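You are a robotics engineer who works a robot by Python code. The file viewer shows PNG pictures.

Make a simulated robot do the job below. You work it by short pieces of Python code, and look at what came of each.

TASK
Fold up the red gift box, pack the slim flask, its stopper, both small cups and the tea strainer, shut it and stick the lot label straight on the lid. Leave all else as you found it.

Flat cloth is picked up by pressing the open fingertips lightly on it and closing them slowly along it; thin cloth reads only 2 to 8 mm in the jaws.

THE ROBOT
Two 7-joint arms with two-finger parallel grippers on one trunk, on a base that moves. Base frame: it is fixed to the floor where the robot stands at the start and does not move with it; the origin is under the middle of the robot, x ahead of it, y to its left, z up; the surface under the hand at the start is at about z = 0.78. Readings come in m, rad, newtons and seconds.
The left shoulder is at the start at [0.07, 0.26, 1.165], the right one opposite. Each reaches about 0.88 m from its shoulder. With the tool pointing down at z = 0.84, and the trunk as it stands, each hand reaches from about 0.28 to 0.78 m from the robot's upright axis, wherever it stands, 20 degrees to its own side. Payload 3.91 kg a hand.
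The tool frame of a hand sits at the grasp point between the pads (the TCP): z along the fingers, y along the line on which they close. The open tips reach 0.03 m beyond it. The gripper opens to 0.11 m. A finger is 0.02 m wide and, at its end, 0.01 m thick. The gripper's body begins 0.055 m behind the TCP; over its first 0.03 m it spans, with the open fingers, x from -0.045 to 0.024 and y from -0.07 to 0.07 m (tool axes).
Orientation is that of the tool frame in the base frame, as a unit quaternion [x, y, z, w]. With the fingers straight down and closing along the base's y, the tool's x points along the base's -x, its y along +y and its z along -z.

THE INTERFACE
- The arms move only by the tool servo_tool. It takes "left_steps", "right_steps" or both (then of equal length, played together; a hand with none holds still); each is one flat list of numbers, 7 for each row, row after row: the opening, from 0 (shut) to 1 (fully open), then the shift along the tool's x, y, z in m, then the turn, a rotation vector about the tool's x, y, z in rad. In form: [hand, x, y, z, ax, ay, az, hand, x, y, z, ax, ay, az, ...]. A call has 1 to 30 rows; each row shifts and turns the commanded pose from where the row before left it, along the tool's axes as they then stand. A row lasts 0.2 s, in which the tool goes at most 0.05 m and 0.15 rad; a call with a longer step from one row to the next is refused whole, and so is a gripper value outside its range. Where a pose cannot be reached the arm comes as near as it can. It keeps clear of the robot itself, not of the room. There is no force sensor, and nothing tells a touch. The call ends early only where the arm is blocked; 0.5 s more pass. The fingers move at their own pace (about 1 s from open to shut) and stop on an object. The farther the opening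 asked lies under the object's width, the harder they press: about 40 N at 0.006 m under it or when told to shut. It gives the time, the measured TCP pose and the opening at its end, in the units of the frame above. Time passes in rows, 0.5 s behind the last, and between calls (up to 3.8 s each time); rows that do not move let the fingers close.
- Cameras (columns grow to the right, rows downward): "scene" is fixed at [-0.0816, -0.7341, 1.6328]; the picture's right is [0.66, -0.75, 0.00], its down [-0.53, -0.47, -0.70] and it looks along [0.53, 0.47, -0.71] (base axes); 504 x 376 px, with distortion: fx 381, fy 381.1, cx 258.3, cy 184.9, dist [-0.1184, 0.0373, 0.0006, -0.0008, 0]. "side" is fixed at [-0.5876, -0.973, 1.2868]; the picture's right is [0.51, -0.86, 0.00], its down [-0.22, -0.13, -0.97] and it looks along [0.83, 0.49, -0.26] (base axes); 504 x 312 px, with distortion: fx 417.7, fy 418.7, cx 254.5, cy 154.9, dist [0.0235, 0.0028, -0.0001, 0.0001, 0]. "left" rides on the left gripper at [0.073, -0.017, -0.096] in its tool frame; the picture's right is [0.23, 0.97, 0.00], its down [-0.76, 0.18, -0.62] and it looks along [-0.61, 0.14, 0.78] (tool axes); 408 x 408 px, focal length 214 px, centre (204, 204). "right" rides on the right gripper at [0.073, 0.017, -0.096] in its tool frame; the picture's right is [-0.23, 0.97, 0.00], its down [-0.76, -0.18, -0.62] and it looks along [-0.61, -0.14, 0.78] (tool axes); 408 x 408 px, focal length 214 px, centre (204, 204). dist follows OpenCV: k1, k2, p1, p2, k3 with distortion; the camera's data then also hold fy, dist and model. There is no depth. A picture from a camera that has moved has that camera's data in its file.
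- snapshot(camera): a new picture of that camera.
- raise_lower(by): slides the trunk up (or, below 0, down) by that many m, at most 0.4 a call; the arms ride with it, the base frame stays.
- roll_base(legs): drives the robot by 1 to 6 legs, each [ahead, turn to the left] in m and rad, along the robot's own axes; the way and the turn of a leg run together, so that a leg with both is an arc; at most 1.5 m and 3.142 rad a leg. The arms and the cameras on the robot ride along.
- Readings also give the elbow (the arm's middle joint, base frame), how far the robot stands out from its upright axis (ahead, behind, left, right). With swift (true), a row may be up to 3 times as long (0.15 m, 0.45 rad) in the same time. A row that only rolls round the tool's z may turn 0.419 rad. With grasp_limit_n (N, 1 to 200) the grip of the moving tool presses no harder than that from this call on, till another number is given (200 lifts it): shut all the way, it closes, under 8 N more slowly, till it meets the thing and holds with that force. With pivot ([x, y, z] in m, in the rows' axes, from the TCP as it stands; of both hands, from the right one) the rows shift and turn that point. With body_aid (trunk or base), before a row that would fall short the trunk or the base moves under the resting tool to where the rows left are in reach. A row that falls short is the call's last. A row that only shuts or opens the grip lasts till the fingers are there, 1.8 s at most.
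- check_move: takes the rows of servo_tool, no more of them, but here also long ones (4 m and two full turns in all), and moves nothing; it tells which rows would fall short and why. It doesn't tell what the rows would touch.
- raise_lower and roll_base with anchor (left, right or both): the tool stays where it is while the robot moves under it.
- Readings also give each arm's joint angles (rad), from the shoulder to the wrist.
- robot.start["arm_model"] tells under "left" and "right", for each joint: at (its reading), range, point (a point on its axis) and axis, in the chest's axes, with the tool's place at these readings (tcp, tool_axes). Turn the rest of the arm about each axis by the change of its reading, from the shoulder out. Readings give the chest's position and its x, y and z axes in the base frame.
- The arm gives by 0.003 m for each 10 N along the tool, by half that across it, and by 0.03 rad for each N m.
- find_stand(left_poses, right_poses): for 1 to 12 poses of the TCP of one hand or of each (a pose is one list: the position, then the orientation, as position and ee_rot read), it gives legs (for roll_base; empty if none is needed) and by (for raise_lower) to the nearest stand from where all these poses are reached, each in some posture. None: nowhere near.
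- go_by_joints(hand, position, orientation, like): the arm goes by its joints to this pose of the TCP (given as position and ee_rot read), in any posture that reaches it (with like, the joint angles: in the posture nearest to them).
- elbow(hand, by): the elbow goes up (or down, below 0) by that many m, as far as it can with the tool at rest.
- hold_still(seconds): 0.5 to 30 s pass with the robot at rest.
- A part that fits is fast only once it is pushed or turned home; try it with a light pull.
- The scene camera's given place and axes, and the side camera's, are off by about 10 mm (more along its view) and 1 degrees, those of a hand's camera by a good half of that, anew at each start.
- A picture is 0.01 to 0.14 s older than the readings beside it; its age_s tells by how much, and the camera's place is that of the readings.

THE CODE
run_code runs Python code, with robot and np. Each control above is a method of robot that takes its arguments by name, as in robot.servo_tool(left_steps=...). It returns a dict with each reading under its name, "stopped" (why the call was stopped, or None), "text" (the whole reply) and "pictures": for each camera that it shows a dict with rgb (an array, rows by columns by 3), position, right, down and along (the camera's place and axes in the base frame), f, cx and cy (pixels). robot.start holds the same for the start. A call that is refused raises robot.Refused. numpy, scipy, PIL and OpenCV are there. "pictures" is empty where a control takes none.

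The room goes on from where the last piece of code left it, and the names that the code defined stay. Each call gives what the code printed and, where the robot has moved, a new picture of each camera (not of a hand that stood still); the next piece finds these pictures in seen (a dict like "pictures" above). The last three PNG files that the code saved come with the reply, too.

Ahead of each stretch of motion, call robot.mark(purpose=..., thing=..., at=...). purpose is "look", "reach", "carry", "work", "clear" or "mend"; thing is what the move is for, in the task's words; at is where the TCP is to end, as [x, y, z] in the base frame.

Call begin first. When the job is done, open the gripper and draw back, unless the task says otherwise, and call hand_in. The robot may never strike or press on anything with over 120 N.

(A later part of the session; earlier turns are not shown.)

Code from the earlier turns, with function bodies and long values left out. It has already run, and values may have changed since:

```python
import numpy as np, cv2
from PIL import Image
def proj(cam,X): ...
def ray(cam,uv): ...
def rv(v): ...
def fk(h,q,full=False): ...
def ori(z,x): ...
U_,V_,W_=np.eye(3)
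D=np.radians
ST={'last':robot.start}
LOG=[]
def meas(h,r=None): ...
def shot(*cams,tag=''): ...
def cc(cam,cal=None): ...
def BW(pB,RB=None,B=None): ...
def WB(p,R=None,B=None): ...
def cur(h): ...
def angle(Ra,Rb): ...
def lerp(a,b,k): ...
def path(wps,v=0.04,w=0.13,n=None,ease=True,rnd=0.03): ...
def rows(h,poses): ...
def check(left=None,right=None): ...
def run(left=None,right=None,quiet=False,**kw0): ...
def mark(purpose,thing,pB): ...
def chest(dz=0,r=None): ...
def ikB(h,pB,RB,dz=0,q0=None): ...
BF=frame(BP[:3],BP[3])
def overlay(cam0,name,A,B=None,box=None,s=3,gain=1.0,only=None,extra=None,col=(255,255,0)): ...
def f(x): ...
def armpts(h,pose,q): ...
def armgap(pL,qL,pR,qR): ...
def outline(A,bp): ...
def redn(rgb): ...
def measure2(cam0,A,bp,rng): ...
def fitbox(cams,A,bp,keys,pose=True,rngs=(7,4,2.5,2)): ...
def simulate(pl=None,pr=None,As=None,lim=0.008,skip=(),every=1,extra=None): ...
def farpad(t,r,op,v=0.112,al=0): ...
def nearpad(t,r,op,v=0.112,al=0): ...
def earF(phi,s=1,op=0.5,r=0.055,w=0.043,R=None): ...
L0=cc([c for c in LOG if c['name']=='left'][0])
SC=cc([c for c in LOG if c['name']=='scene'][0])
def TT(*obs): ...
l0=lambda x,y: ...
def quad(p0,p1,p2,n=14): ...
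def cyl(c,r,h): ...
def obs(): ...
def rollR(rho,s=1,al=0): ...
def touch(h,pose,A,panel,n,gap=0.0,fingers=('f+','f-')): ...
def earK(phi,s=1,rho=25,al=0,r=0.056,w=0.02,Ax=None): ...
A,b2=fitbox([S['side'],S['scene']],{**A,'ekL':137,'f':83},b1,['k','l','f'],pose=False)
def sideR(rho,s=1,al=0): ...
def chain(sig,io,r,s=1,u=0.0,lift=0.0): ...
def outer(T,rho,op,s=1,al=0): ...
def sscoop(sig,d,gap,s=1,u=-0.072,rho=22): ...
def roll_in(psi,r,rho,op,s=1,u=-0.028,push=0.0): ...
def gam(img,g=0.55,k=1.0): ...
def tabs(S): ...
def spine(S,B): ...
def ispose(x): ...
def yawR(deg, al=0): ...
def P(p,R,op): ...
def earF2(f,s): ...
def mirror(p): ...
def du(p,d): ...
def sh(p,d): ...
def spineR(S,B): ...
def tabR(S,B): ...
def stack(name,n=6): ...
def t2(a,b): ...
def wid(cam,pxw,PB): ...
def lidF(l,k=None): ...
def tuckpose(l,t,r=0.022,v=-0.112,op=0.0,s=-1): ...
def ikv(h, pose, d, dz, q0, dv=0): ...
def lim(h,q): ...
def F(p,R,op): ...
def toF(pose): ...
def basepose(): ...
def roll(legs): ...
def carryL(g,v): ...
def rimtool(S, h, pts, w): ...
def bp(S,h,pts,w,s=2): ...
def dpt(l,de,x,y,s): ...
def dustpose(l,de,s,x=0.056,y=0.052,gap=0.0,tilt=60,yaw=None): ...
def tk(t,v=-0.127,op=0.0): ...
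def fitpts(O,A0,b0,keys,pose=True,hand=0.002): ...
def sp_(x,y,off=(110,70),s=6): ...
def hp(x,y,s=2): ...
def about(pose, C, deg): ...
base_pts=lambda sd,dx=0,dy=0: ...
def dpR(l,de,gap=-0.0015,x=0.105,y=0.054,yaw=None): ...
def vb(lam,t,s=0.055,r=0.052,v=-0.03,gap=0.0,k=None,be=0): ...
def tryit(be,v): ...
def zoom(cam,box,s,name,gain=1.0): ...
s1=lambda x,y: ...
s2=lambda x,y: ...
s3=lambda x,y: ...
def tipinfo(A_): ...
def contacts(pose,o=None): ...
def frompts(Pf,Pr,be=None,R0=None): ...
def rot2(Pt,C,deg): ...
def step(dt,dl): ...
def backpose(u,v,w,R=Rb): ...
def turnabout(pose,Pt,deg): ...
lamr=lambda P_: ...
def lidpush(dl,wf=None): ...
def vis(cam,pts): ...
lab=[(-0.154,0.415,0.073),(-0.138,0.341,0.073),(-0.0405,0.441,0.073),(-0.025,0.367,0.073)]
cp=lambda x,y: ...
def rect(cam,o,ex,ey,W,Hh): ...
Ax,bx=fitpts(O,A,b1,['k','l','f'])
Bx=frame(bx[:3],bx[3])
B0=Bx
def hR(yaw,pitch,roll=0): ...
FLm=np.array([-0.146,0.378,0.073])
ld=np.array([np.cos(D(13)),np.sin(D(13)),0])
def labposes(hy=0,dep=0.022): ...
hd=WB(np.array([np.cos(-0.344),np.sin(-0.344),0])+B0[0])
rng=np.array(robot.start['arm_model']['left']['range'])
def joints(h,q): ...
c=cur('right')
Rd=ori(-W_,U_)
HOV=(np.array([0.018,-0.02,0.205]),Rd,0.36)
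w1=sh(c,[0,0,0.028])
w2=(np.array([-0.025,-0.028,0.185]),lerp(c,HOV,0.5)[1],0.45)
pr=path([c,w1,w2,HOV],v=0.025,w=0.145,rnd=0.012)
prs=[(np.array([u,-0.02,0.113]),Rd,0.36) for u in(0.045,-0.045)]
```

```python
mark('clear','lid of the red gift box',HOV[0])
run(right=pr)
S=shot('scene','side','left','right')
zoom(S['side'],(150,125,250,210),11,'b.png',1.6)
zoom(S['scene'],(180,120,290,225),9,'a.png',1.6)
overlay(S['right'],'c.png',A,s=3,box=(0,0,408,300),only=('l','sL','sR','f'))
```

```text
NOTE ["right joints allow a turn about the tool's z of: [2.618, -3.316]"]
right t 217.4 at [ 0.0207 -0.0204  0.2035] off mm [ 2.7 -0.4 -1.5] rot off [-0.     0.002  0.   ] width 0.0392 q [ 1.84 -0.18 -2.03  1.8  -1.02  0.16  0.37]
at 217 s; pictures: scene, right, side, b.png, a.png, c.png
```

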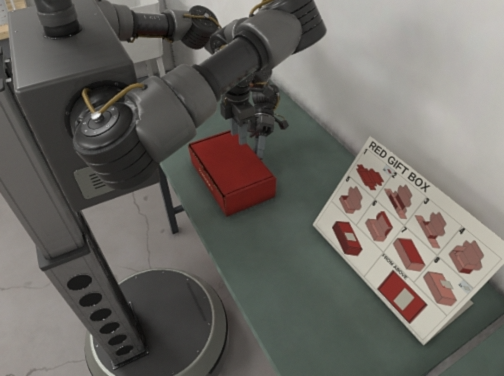

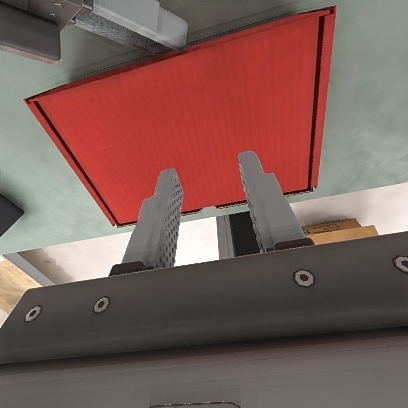

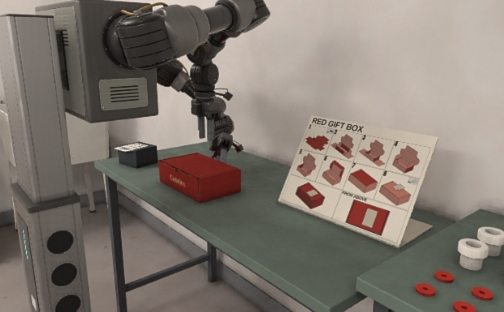

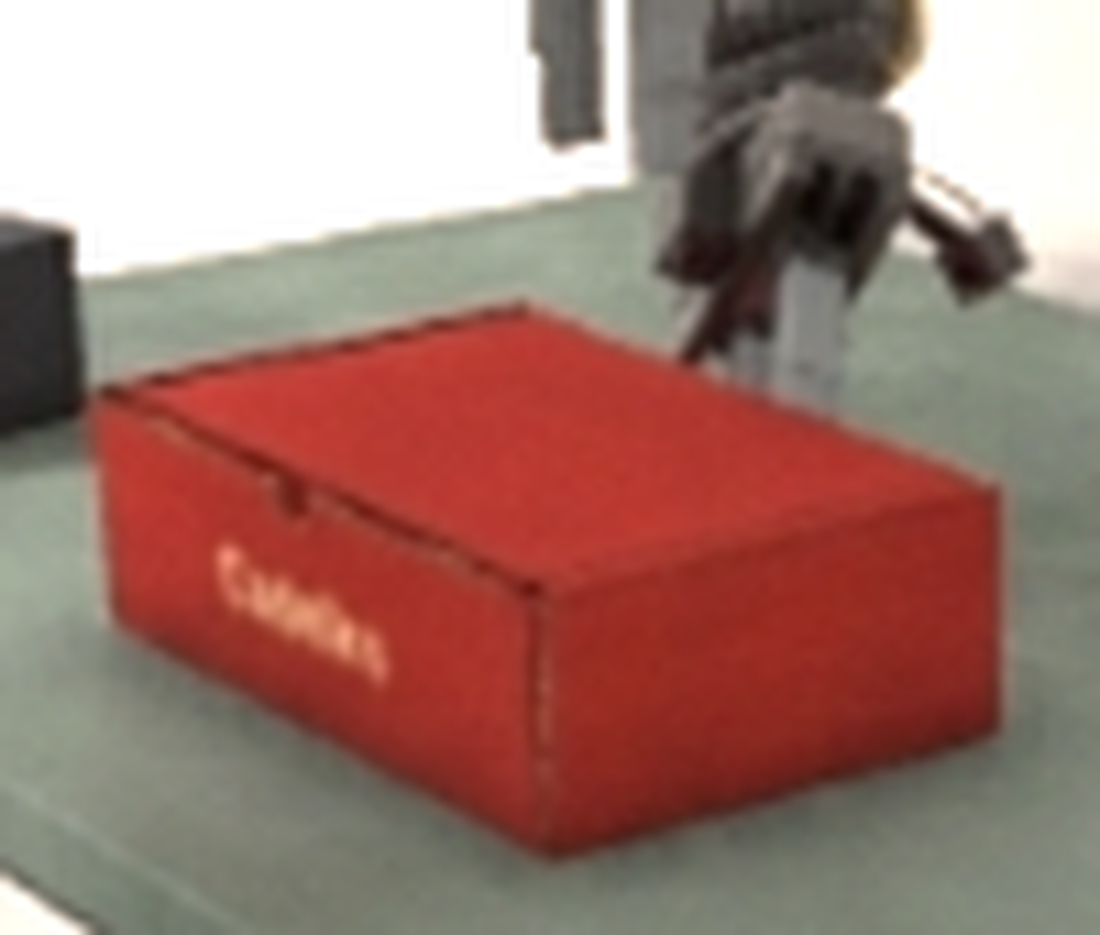

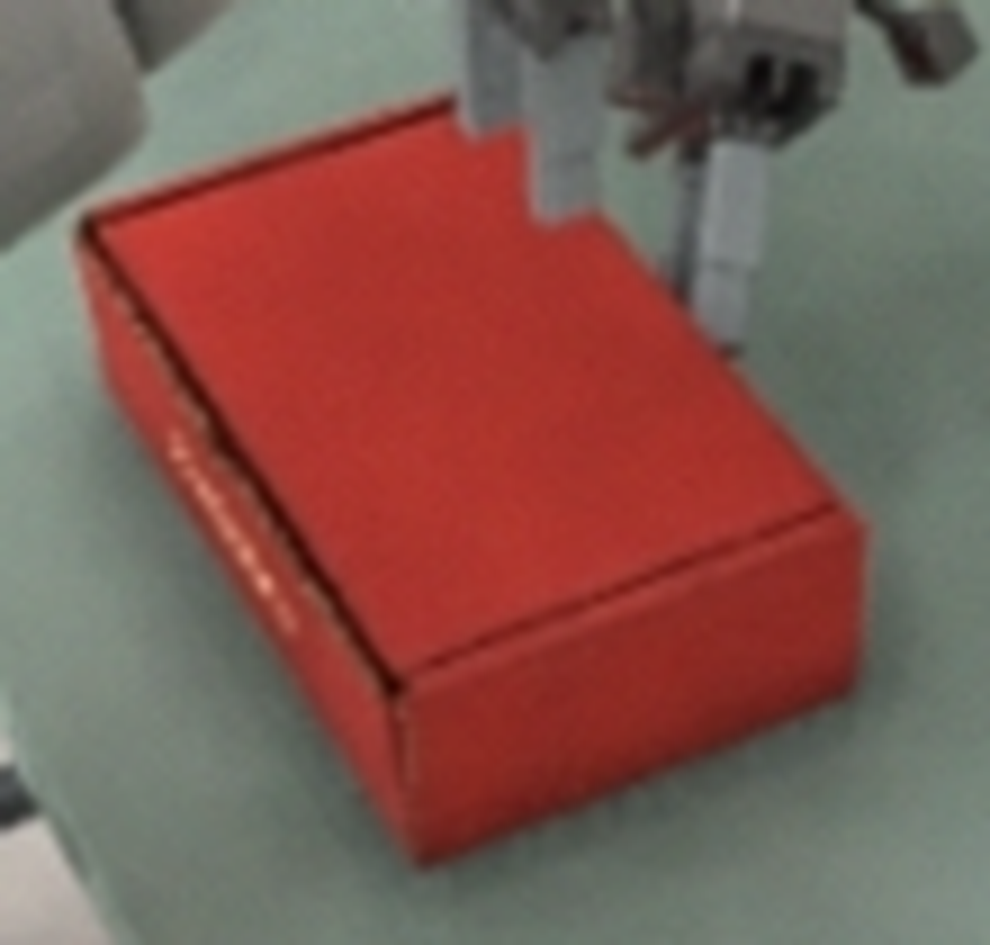

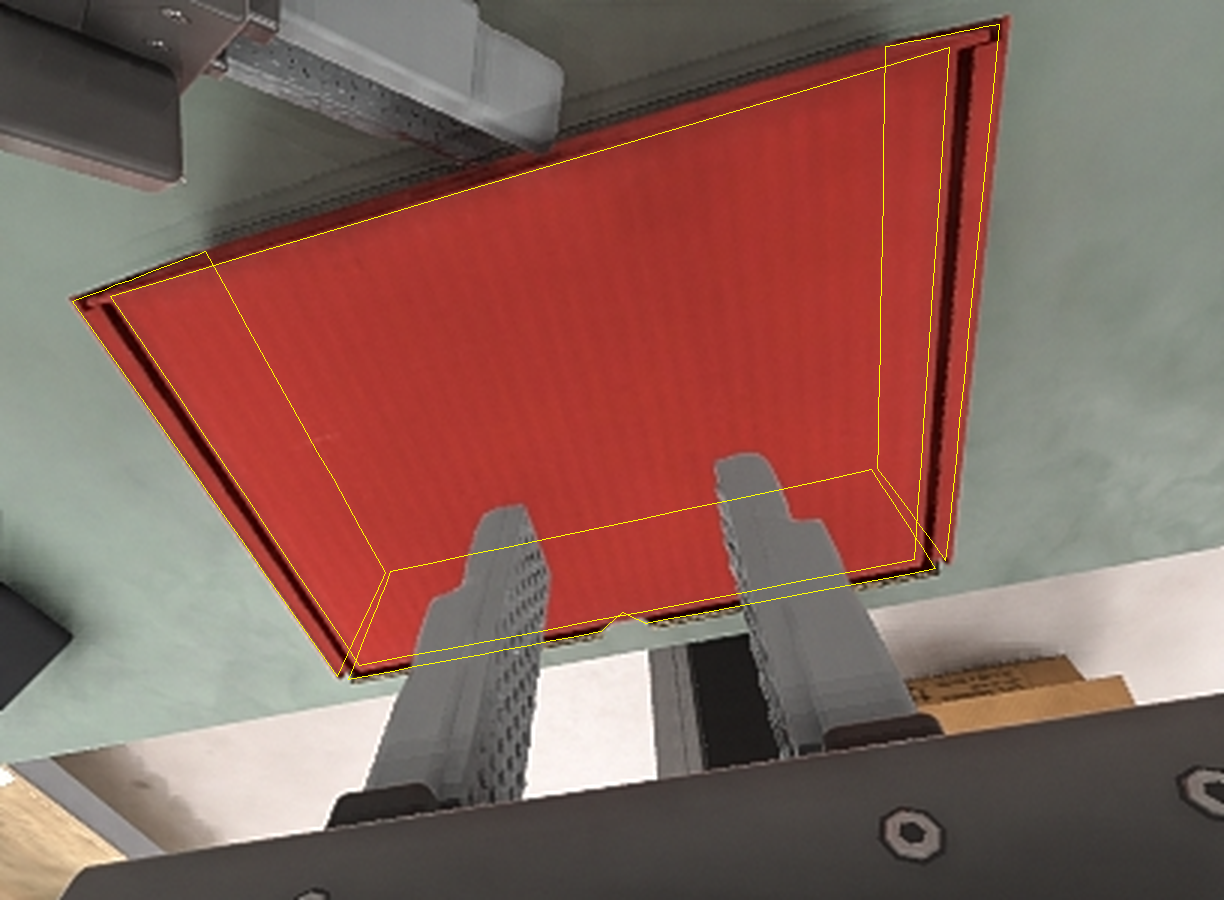

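```python
c=cur('left');pre,g,pull,plc,out=labposes(0)
pre=(g[0]-0.045*g[1][:,2],g[1],0.27)
w0=sh(c,[0.014,0.012,0.012])
w1=(np.array([0.115,0.12,0.145]),lerp(c,pre,0.14)[1],0.25)
w2=(np.array([0.04,0.235,0.178]),lerp(c,pre,0.42)[1],0.25)
w3=(np.array([-0.13,0.36,0.17]),lerp(c,pre,0.86)[1],0.27)
w4=sh(pre,[-0.004,0,0.035])
pl=path([c,w0,w1,w2,w3,w4,pre],v=0.042,w=0.14,rnd=0.02)
simulate(pl,None,A,lim=0.02,extra=obs());r=check(left=pl+[g,pull])
print(max(angle(a[1],b[1]) for a,b in zip([c]+pl,pl)))
```

```text
0 gap 0.117  l [0.118 0.028 0.077] [(14, 'f+', 'k'), (14, 'f+', 'l'), (14, 'f-', 'k')]
1 gap 0.114  l [0.119 0.06  0.101] [(17, 'f-', 'k'), (19, 'f-', 'l')]
2 gap 0.114  l [0.117 0.093 0.125] [(20, 'f-', 'k')]
3 gap 0.121  l [0.111 0.124 0.146] []
4 gap 0.129  l [0.096 0.149 0.153] []
5 gap 0.141  l [0.081 0.172 0.16 ] []
6 gap 0.157  l [0.065 0.196 0.167] []
7 gap 0.177  l [0.05  0.22  0.174] []
8 gap 0.196  l [0.032 0.241 0.178] []
9 gap 0.214  l [0.009 0.257 0.177] []
10 gap 0.233  l [-0.013  0.274  0.176] []
11 gap 0.254  l [-0.035  0.29   0.174] []
12 gap 0.275  l [-0.058  0.307  0.173] []
13 gap 0.296  l [-0.08   0.323  0.172] []
14 gap 0.318  l [-0.102  0.34   0.171] []
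15 gap 0.339  l [-0.125  0.356  0.169] []
16 gap 0.357  l [-0.146  0.366  0.15 ] []
17 gap 0.375  l [-0.166  0.373  0.125] []
18 gap 0.391  l [-0.177  0.378  0.093] []
19 gap 0.396  l [-0.175  0.378  0.073] []
CHECK: every row is in reach
0.1381957820855304
at 217 s; pictures: scene, side
```

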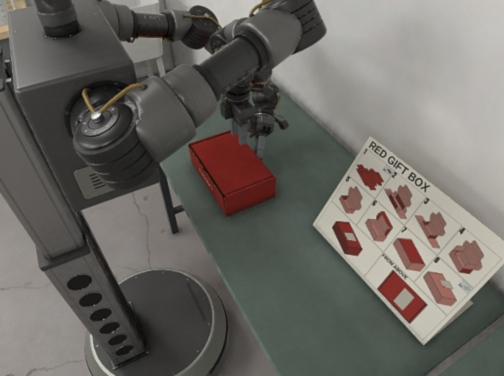

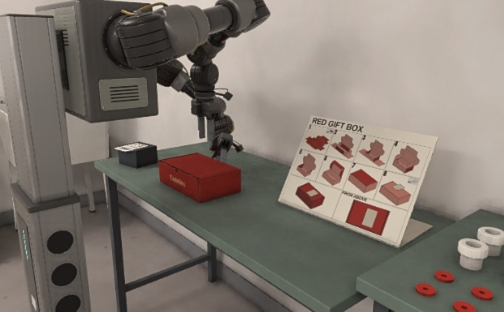

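```python
w4=sh(pre,[-0.002,0,0.04])
pl=path([c,w0,w1,w2,w3,w4],v=0.042,w=0.14,rnd=0.02)
r=check(left=pl);assert 'every row' in r['text']
mark('reach','lot label',g[0])
run(left=pl)
S=shot('scene','side','left')
LBb=[WB(BW(p,B=BF)) for p in(lab[0],lab[1],lab[3],lab[2],lab[0])]
overlay(S['left'],'c.png',A,s=3,box=(0,0,408,300),only=(),extra=[LBb],col=(255,0,0))
zoom(S['side'],(70,100,180,185),10,'b.png',1.2)
```

```text
CHECK: every row is in reach
NOTE ["left joints allow a turn about the tool's z of: [1.92, -4.014]"]
left t 222.2 at [-0.178   0.3785  0.1129] off mm [-0.6  0.8 -0.1] rot off [0.    0.003 0.006] width 0.0296 q [-0.77  0.83 -0.83  2.    1.46  0.26 -0.98]
at 222 s; pictures: scene, left, side, c.png, b.png
```

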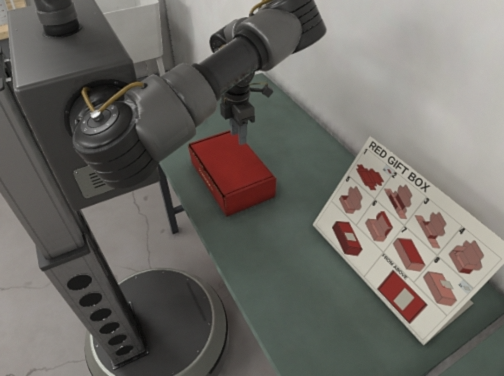

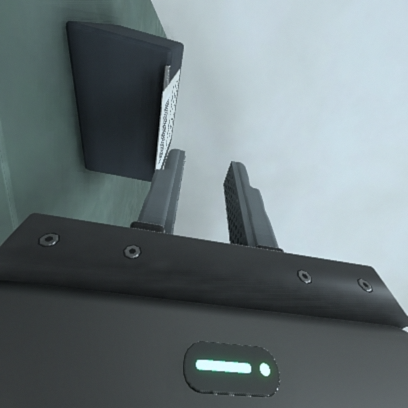

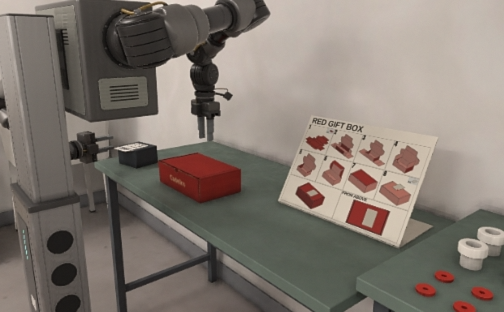

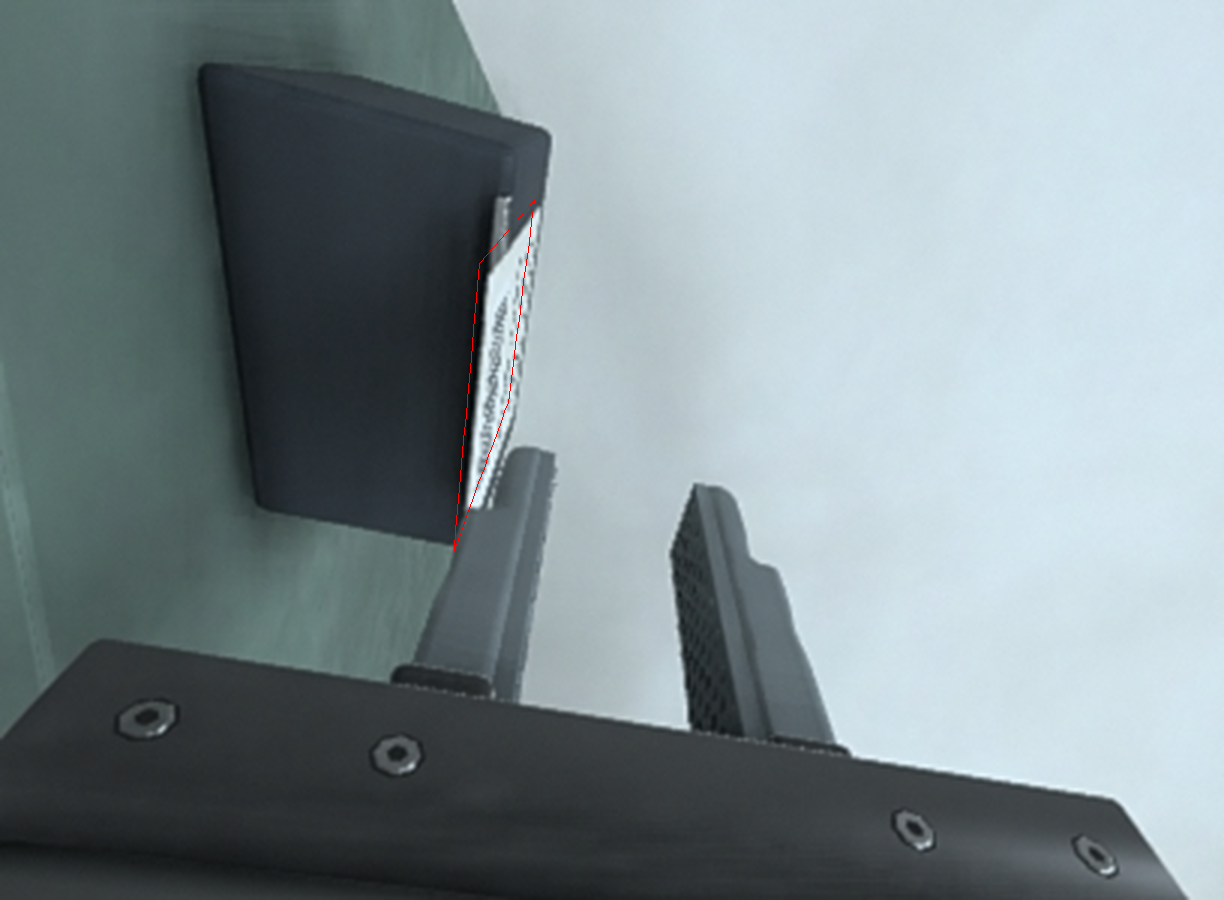

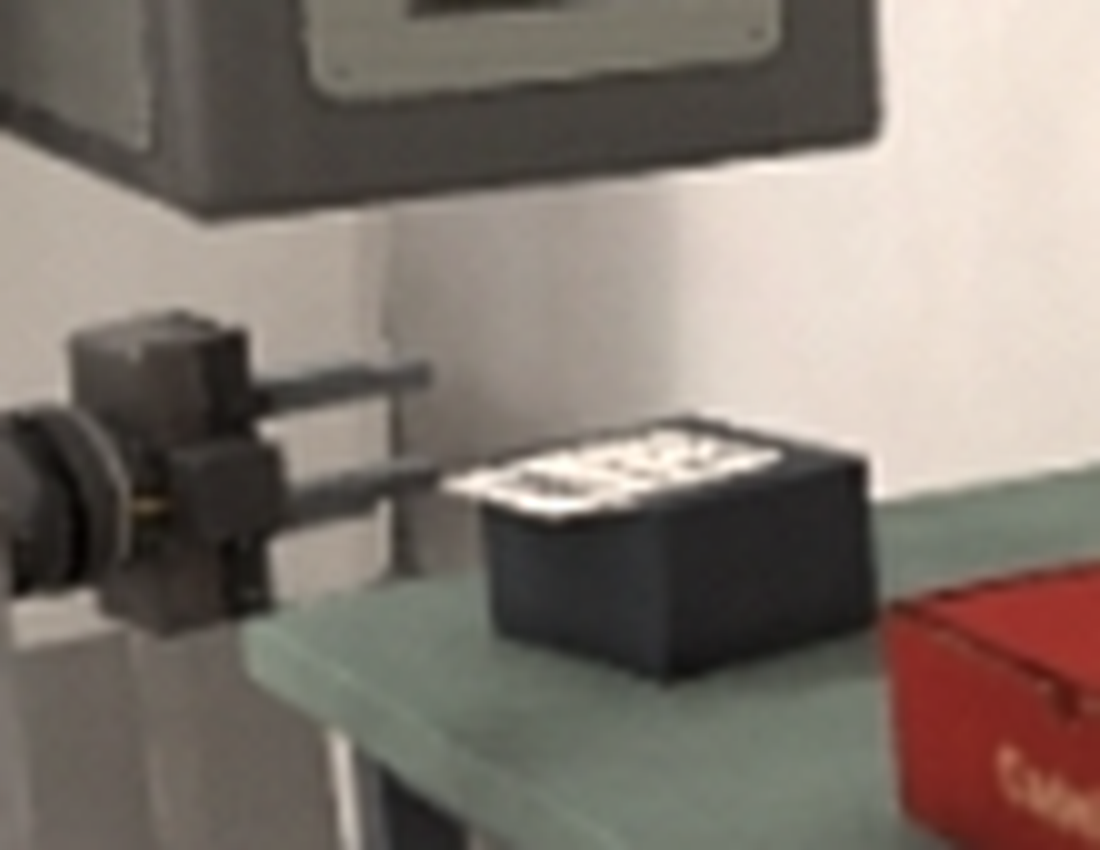

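```python
def tri(obs_):
    Am=np.zeros((3,3));bb=np.zeros(3)
    for cam,uv in obs_:
        d=np.ravel(ray(cam,uv));d=d/np.linalg.norm(d);M=np.eye(3)-np.outer(d,d);Am+=M;bb+=M@cam['position']
    X=np.linalg.solve(Am,bb)
    return WB(X),[np.round(np.ravel(proj(c_,X))-uv,1).tolist() for c_,uv in obs_]
lf=cc(S['left']);l0=cc(LOG[2]);sdc=cc(S['side']);z0=lambda x,y:sp_(x,y,(70,80),7);z3=lambda x,y:hp(x,y,3);zs=lambda x,y:sp_(x,y,(105,130),16)
FL_,e=tri([(l0,z0(693,300)),(lf,z3(490,272))]);print('FL',np.round(FL_,4),e)
BL_,e=tri([(l0,z0(593,731)),(lf,z3(541,206))]);print('BL',np.round(BL_,4),e)
BR_,e=tri([(l0,z0(722,432)),(lf,z3(504,197))]);print('bar L',np.round(BR_,4),e)
FR_,e=tri([(l0,z0(321,174)),(sdc,zs(335,350))]);print('FR',np.round(FR_,4),e)
def onw(cam,uv,w):
    d=np.ravel(ray(cam,uv));p=cam['position'];return WB(p+d*(B0[0][2]+w-p[2])/d[2])
FR2=onw(l0,z0(321,174),FL_[2]);print('FR',np.round(FR2,4),'bar R',np.round(onw(l0,z0(251,290),BR_[2]),4))
dl_=BL_-FL_;print('len',np.linalg.norm(dl_),'yaw',np.degrees(np.arctan2(dl_[1],dl_[0])),'width',np.linalg.norm(FL_-FR2),'yaw',np.degrees(np.arctan2(*(FL_-FR2)[[1,0]]))-90)
print('overhang to bar',(BR_-FL_)@dl_/np.linalg.norm(dl_))
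print('g tips',g[0]+0.03*g[1][:,2],np.degrees(np.arctan2(g[1][1,2],g[1][0,2])))
```

```text
FL [-0.1329  0.4255  0.0757] [[-0.1, -0.1], [0.0, -0.3]]
BL [-0.0217  0.451   0.0761] [[-0.5, -0.2], [0.2, -0.9]]
bar L [-0.1093  0.4429  0.0738] [[-0.6, -0.3], [0.3, -1.7]]
FR [-0.1155  0.3517  0.0753] [[-0.0, 0.0], [-0.0, 0.0]]
FR [-0.1157  0.3518  0.0757] bar R [-0.0846  0.346   0.0738]
len 0.11406009269461766 yaw 12.94665997657537 width 0.07565076859760037 yaw 13.08649642792021
overhang to bar 0.02682498669836797
g tips [-0.10229181  0.39427937  0.073     ] 12.791482818373407
at 222 s; pictures: none, as the robot has not moved
```

```python
LM=0.5*(FL_+FR2);LY=13.0;ldb=np.array([np.cos(D(LY)),np.sin(D(LY)),0]);DEP=0.017
c=cur('left');offL=WB(*meas('left'))[0]-c[0]
Rg=hR(LY,0);g=(LM+DEP*ldb-0.03*ldb-offL,Rg,0.27)
p1=sh(g,-0.036*ldb+[0,0,0.008]);p2=sh(g,-0.022*ldb+[0,0,0.001])
pl=path([c,p1,p2,g],v=0.017,rnd=0.006)
for p in pl: print(np.round(p[0]-g[0],4))
pl=pl+[(g[0],g[1],0.0)]
r=check(left=pl);assert 'every row' in r['text']
mark('reach','lot label',g[0])
run(left=pl)
S=shot('scene','side','left')
zoom(S['left'],(80,20,320,260),4,'c.png',1.2)
zoom(S['side'],(70,100,180,185),10,'b.png',1.2)
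```

```text
[-0.0394 -0.0075  0.029 ]
[-0.0359 -0.0079  0.0125]
[-0.0243 -0.0056  0.0026]
[-0.0082 -0.0019  0.0004]
[0. 0. 0.]
CHECK: every row is in reach
NOTE ["left joints allow a turn about the tool's z of: [2.094, -4.014]"]
left t 225.5 at [-0.1373  0.3845  0.0759] off mm [-0.9 -0.4  0.1] rot off [ 0.002 -0.003 -0.   ] width 0.0001 q [-0.73  0.7  -0.59  1.86  1.2   0.26 -0.93]
at 225 s; pictures: scene, left, side, c.png, b.png
```

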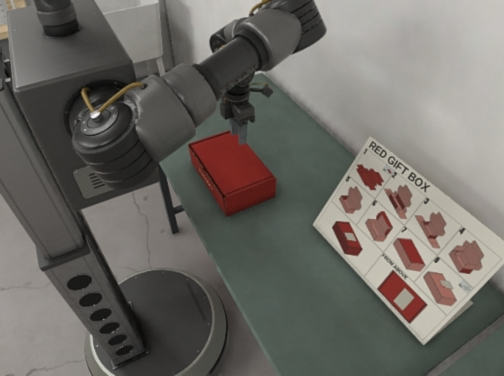

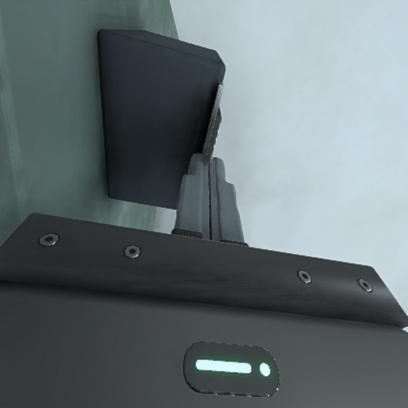

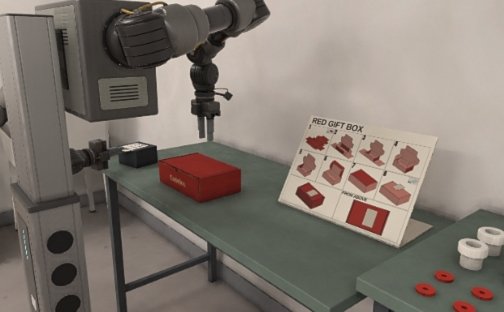

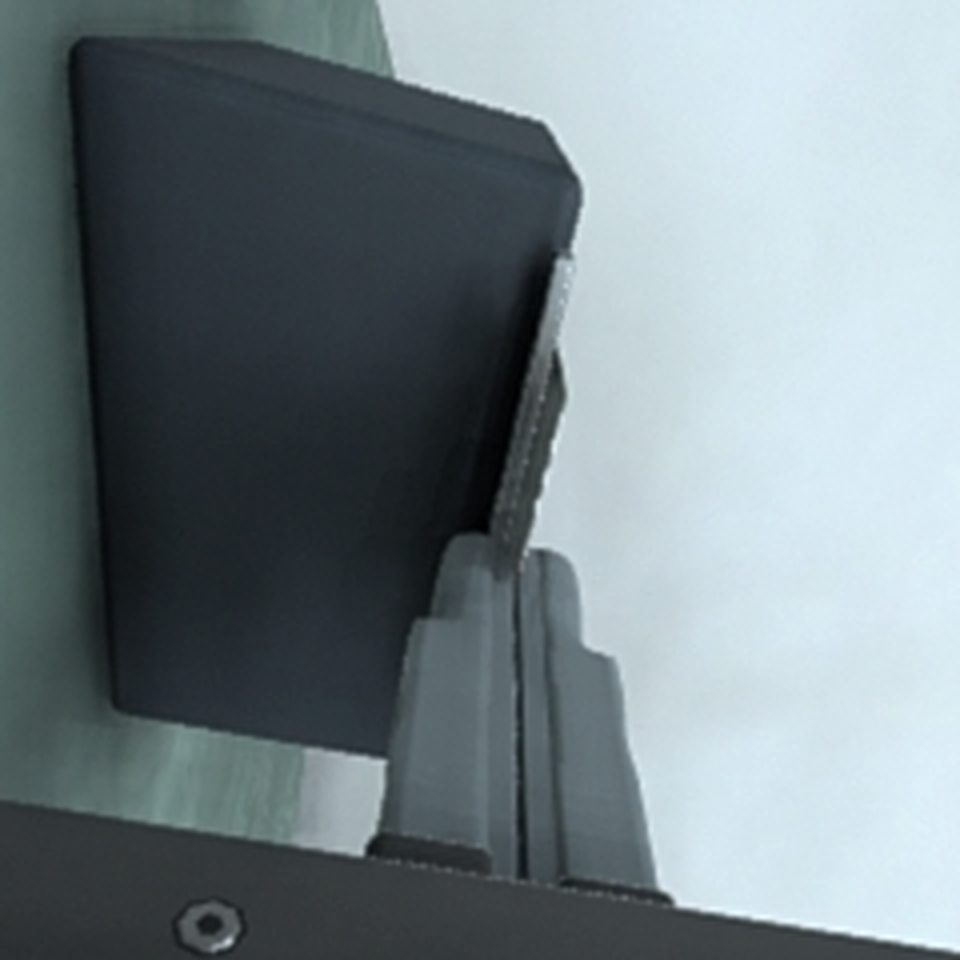

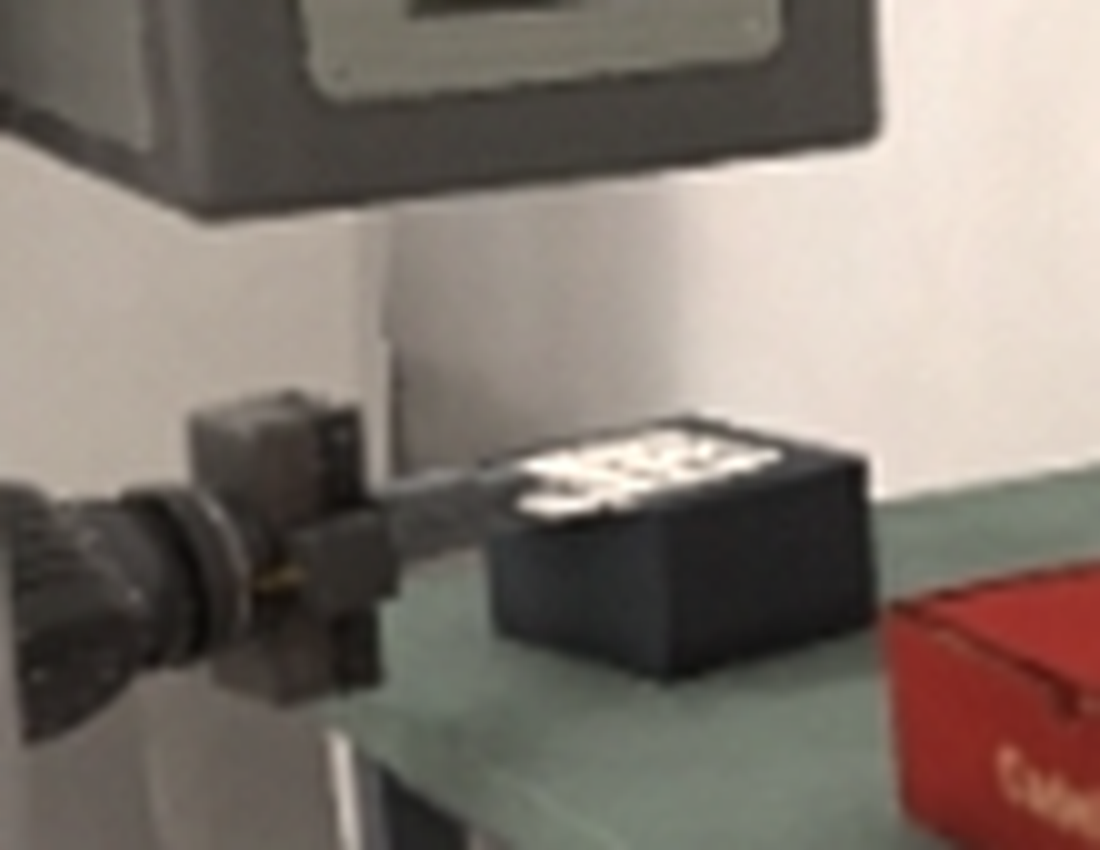

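```python
c=cur('left');GT=c[0]+0.03*c[1][:,2]
def lp(T,yaw,pitch,op=0.0):
    R=hR(yaw,pitch);return (np.array(T,float)-0.03*R[:,2],R,op)
pl=[lp(GT-b_*ldb+[0,0,h_],LY,p_) for b_,h_,p_ in((0.001,0.003,1.5),(0.003,0.009,4),(0.007,0.017,6),(0.012,0.027,7),(0.016,0.037,7),(0.018,0.043,7))]
r=check(left=pl);assert 'every row' in r['text']
mark('carry','lot label',pl[-1][0])
run(left=pl)
S=shot('scene','side','left')
zoom(S['left'],(80,20,320,260),4,'c.png',1.2)
zoom(S['side'],(70,100,180,185),10,'b.png',1.2)
```

```text
CHECK: every row is in reach
NOTE ["left joints allow a turn about the tool's z of: [1.92, -4.014]"]
left t 227.0 at [-0.1554  0.3797  0.1208] off mm [-1.7 -1.2 -1.6] rot off [-0.001  0.004  0.003] width 0.0001 q [-0.88  0.82 -0.58  2.14  1.21  0.11 -1.07]
at 227 s; pictures: scene, left, side, c.png, b.png
```

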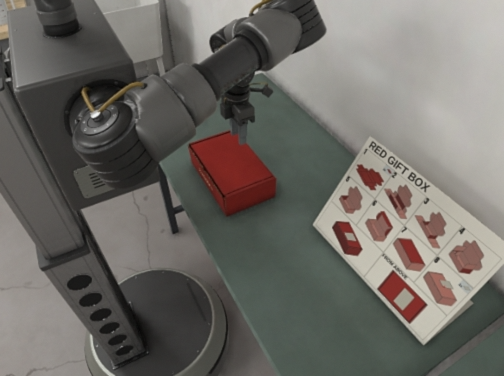

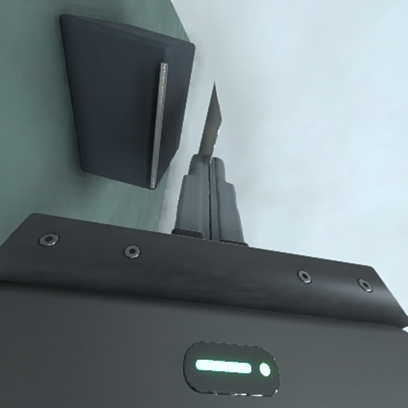

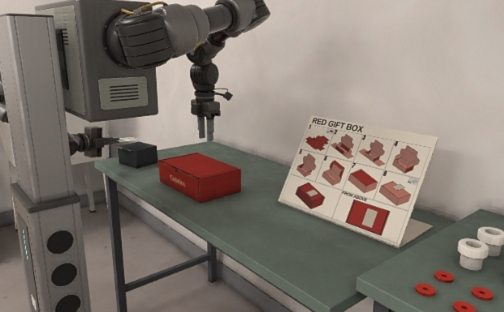

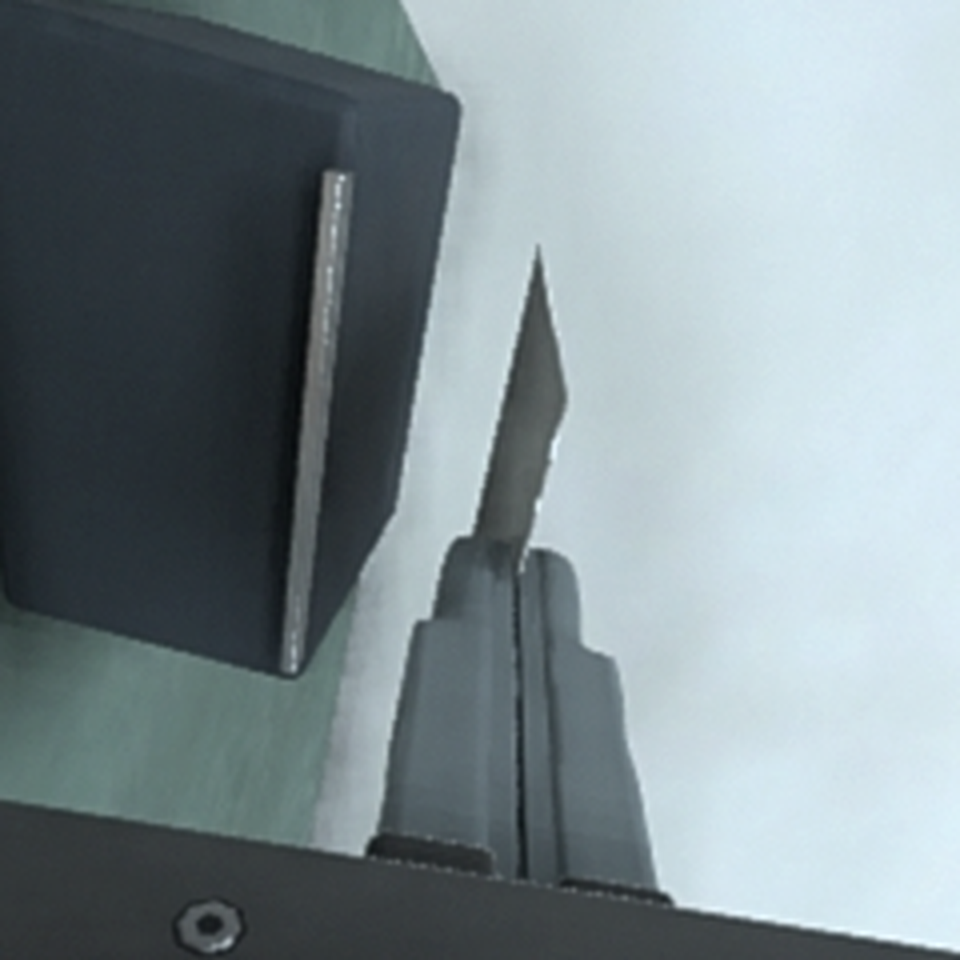

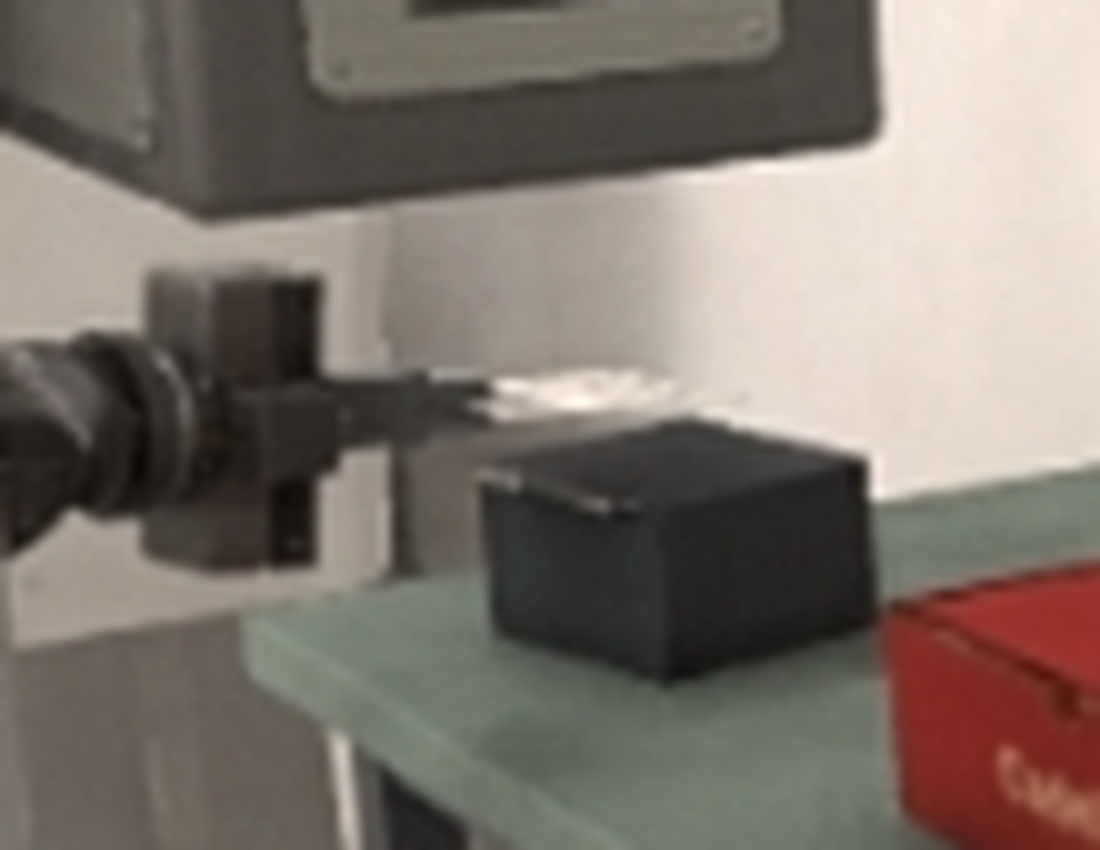

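```python
def toolray(cam0,h,uv):
    cam=cc(cam0);p,R=meas(h);return R.T@(cam['position']-p),R.T@np.ravel(ray(cam,uv))
for nm,uv in(('far L',sp_(538,243,(80,20),4)),('near L',sp_(567,402,(80,20),4))):
    o,d=toolray(S['left'],'left',uv);print(nm,np.round(o+d*(0.0378-o[0])/d[0],4))
c=cur('left');T0=c[0]+0.03*c[1][:,2]
TP=np.array([-0.057+DEP,-0.020,0.122])
HL=lp(TP,0,9)
w1=lp([-0.105,0.25,0.13],9,7.5);w2=lp([-0.06,0.06,0.13],2,8.5)
pl=path([c,w1,w2,HL],v=0.04,rnd=0.04)
OBS2={k:v for k,v in obs().items() if k!='label'}
simulate(pl,None,A,lim=0.025,extra=OBS2);r=check(left=pl+[lp(TP-[0,0,0.025],0,10)])
```

```text
far L [0.0378 0.0003 0.1412]
near L [0.0378 0.0002 0.0213]
0 gap 0.350  l [-0.151  0.362  0.124] []
1 gap 0.319  l [-0.146  0.326  0.127] []
2 gap 0.289  l [-0.141  0.289  0.13 ] []
3 gap 0.260  l [-0.135  0.252  0.133] []
4 gap 0.233  l [-0.127  0.216  0.134] []
5 gap 0.206  l [-0.118  0.179  0.134] []
6 gap 0.182  l [-0.11   0.143  0.134] []
7 gap 0.161  l [-0.101  0.107  0.134] []
8 gap 0.144  l [-0.092  0.07   0.134] []
9 gap 0.133  l [-0.083  0.034  0.132] []
10 gap 0.127  l [-0.074 -0.002  0.128] []
11 gap 0.123  l [-0.07  -0.02   0.127] []
CHECK: every row is in reach
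at 227 s; pictures: scene, side
```

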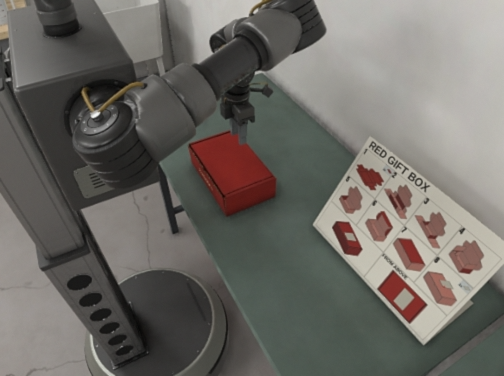

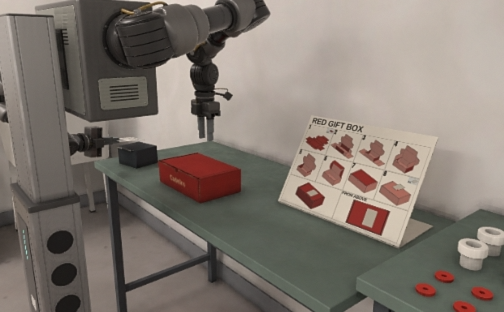

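```python
assert 'every row' in r['text']
mark('carry','lot label',HL[0])
run(left=pl)
S=shot('scene','side','left','right')
zoom(S['right'],(0,0,408,300),3,'c.png',1.0)
zoom(S['side'],(130,115,250,210),9,'b.png',1.4)
zoom(S['scene'],(170,110,290,225),8,'a.png',1.3)
```

```text
NOTE ["left joints allow a turn about the tool's z of: [1.047, -2.094]"]
left t 229.8 at [-0.0668 -0.0222  0.128 ] off mm [ 2.8 -2.2  1.3] rot off [-0.005 -0.001  0.005] width 0.0001 q [-0.46 -0.04 -1.    2.01  0.94  0.05 -1.97]
at 230 s; pictures: scene, left, side, c.png, b.png, a.png
```

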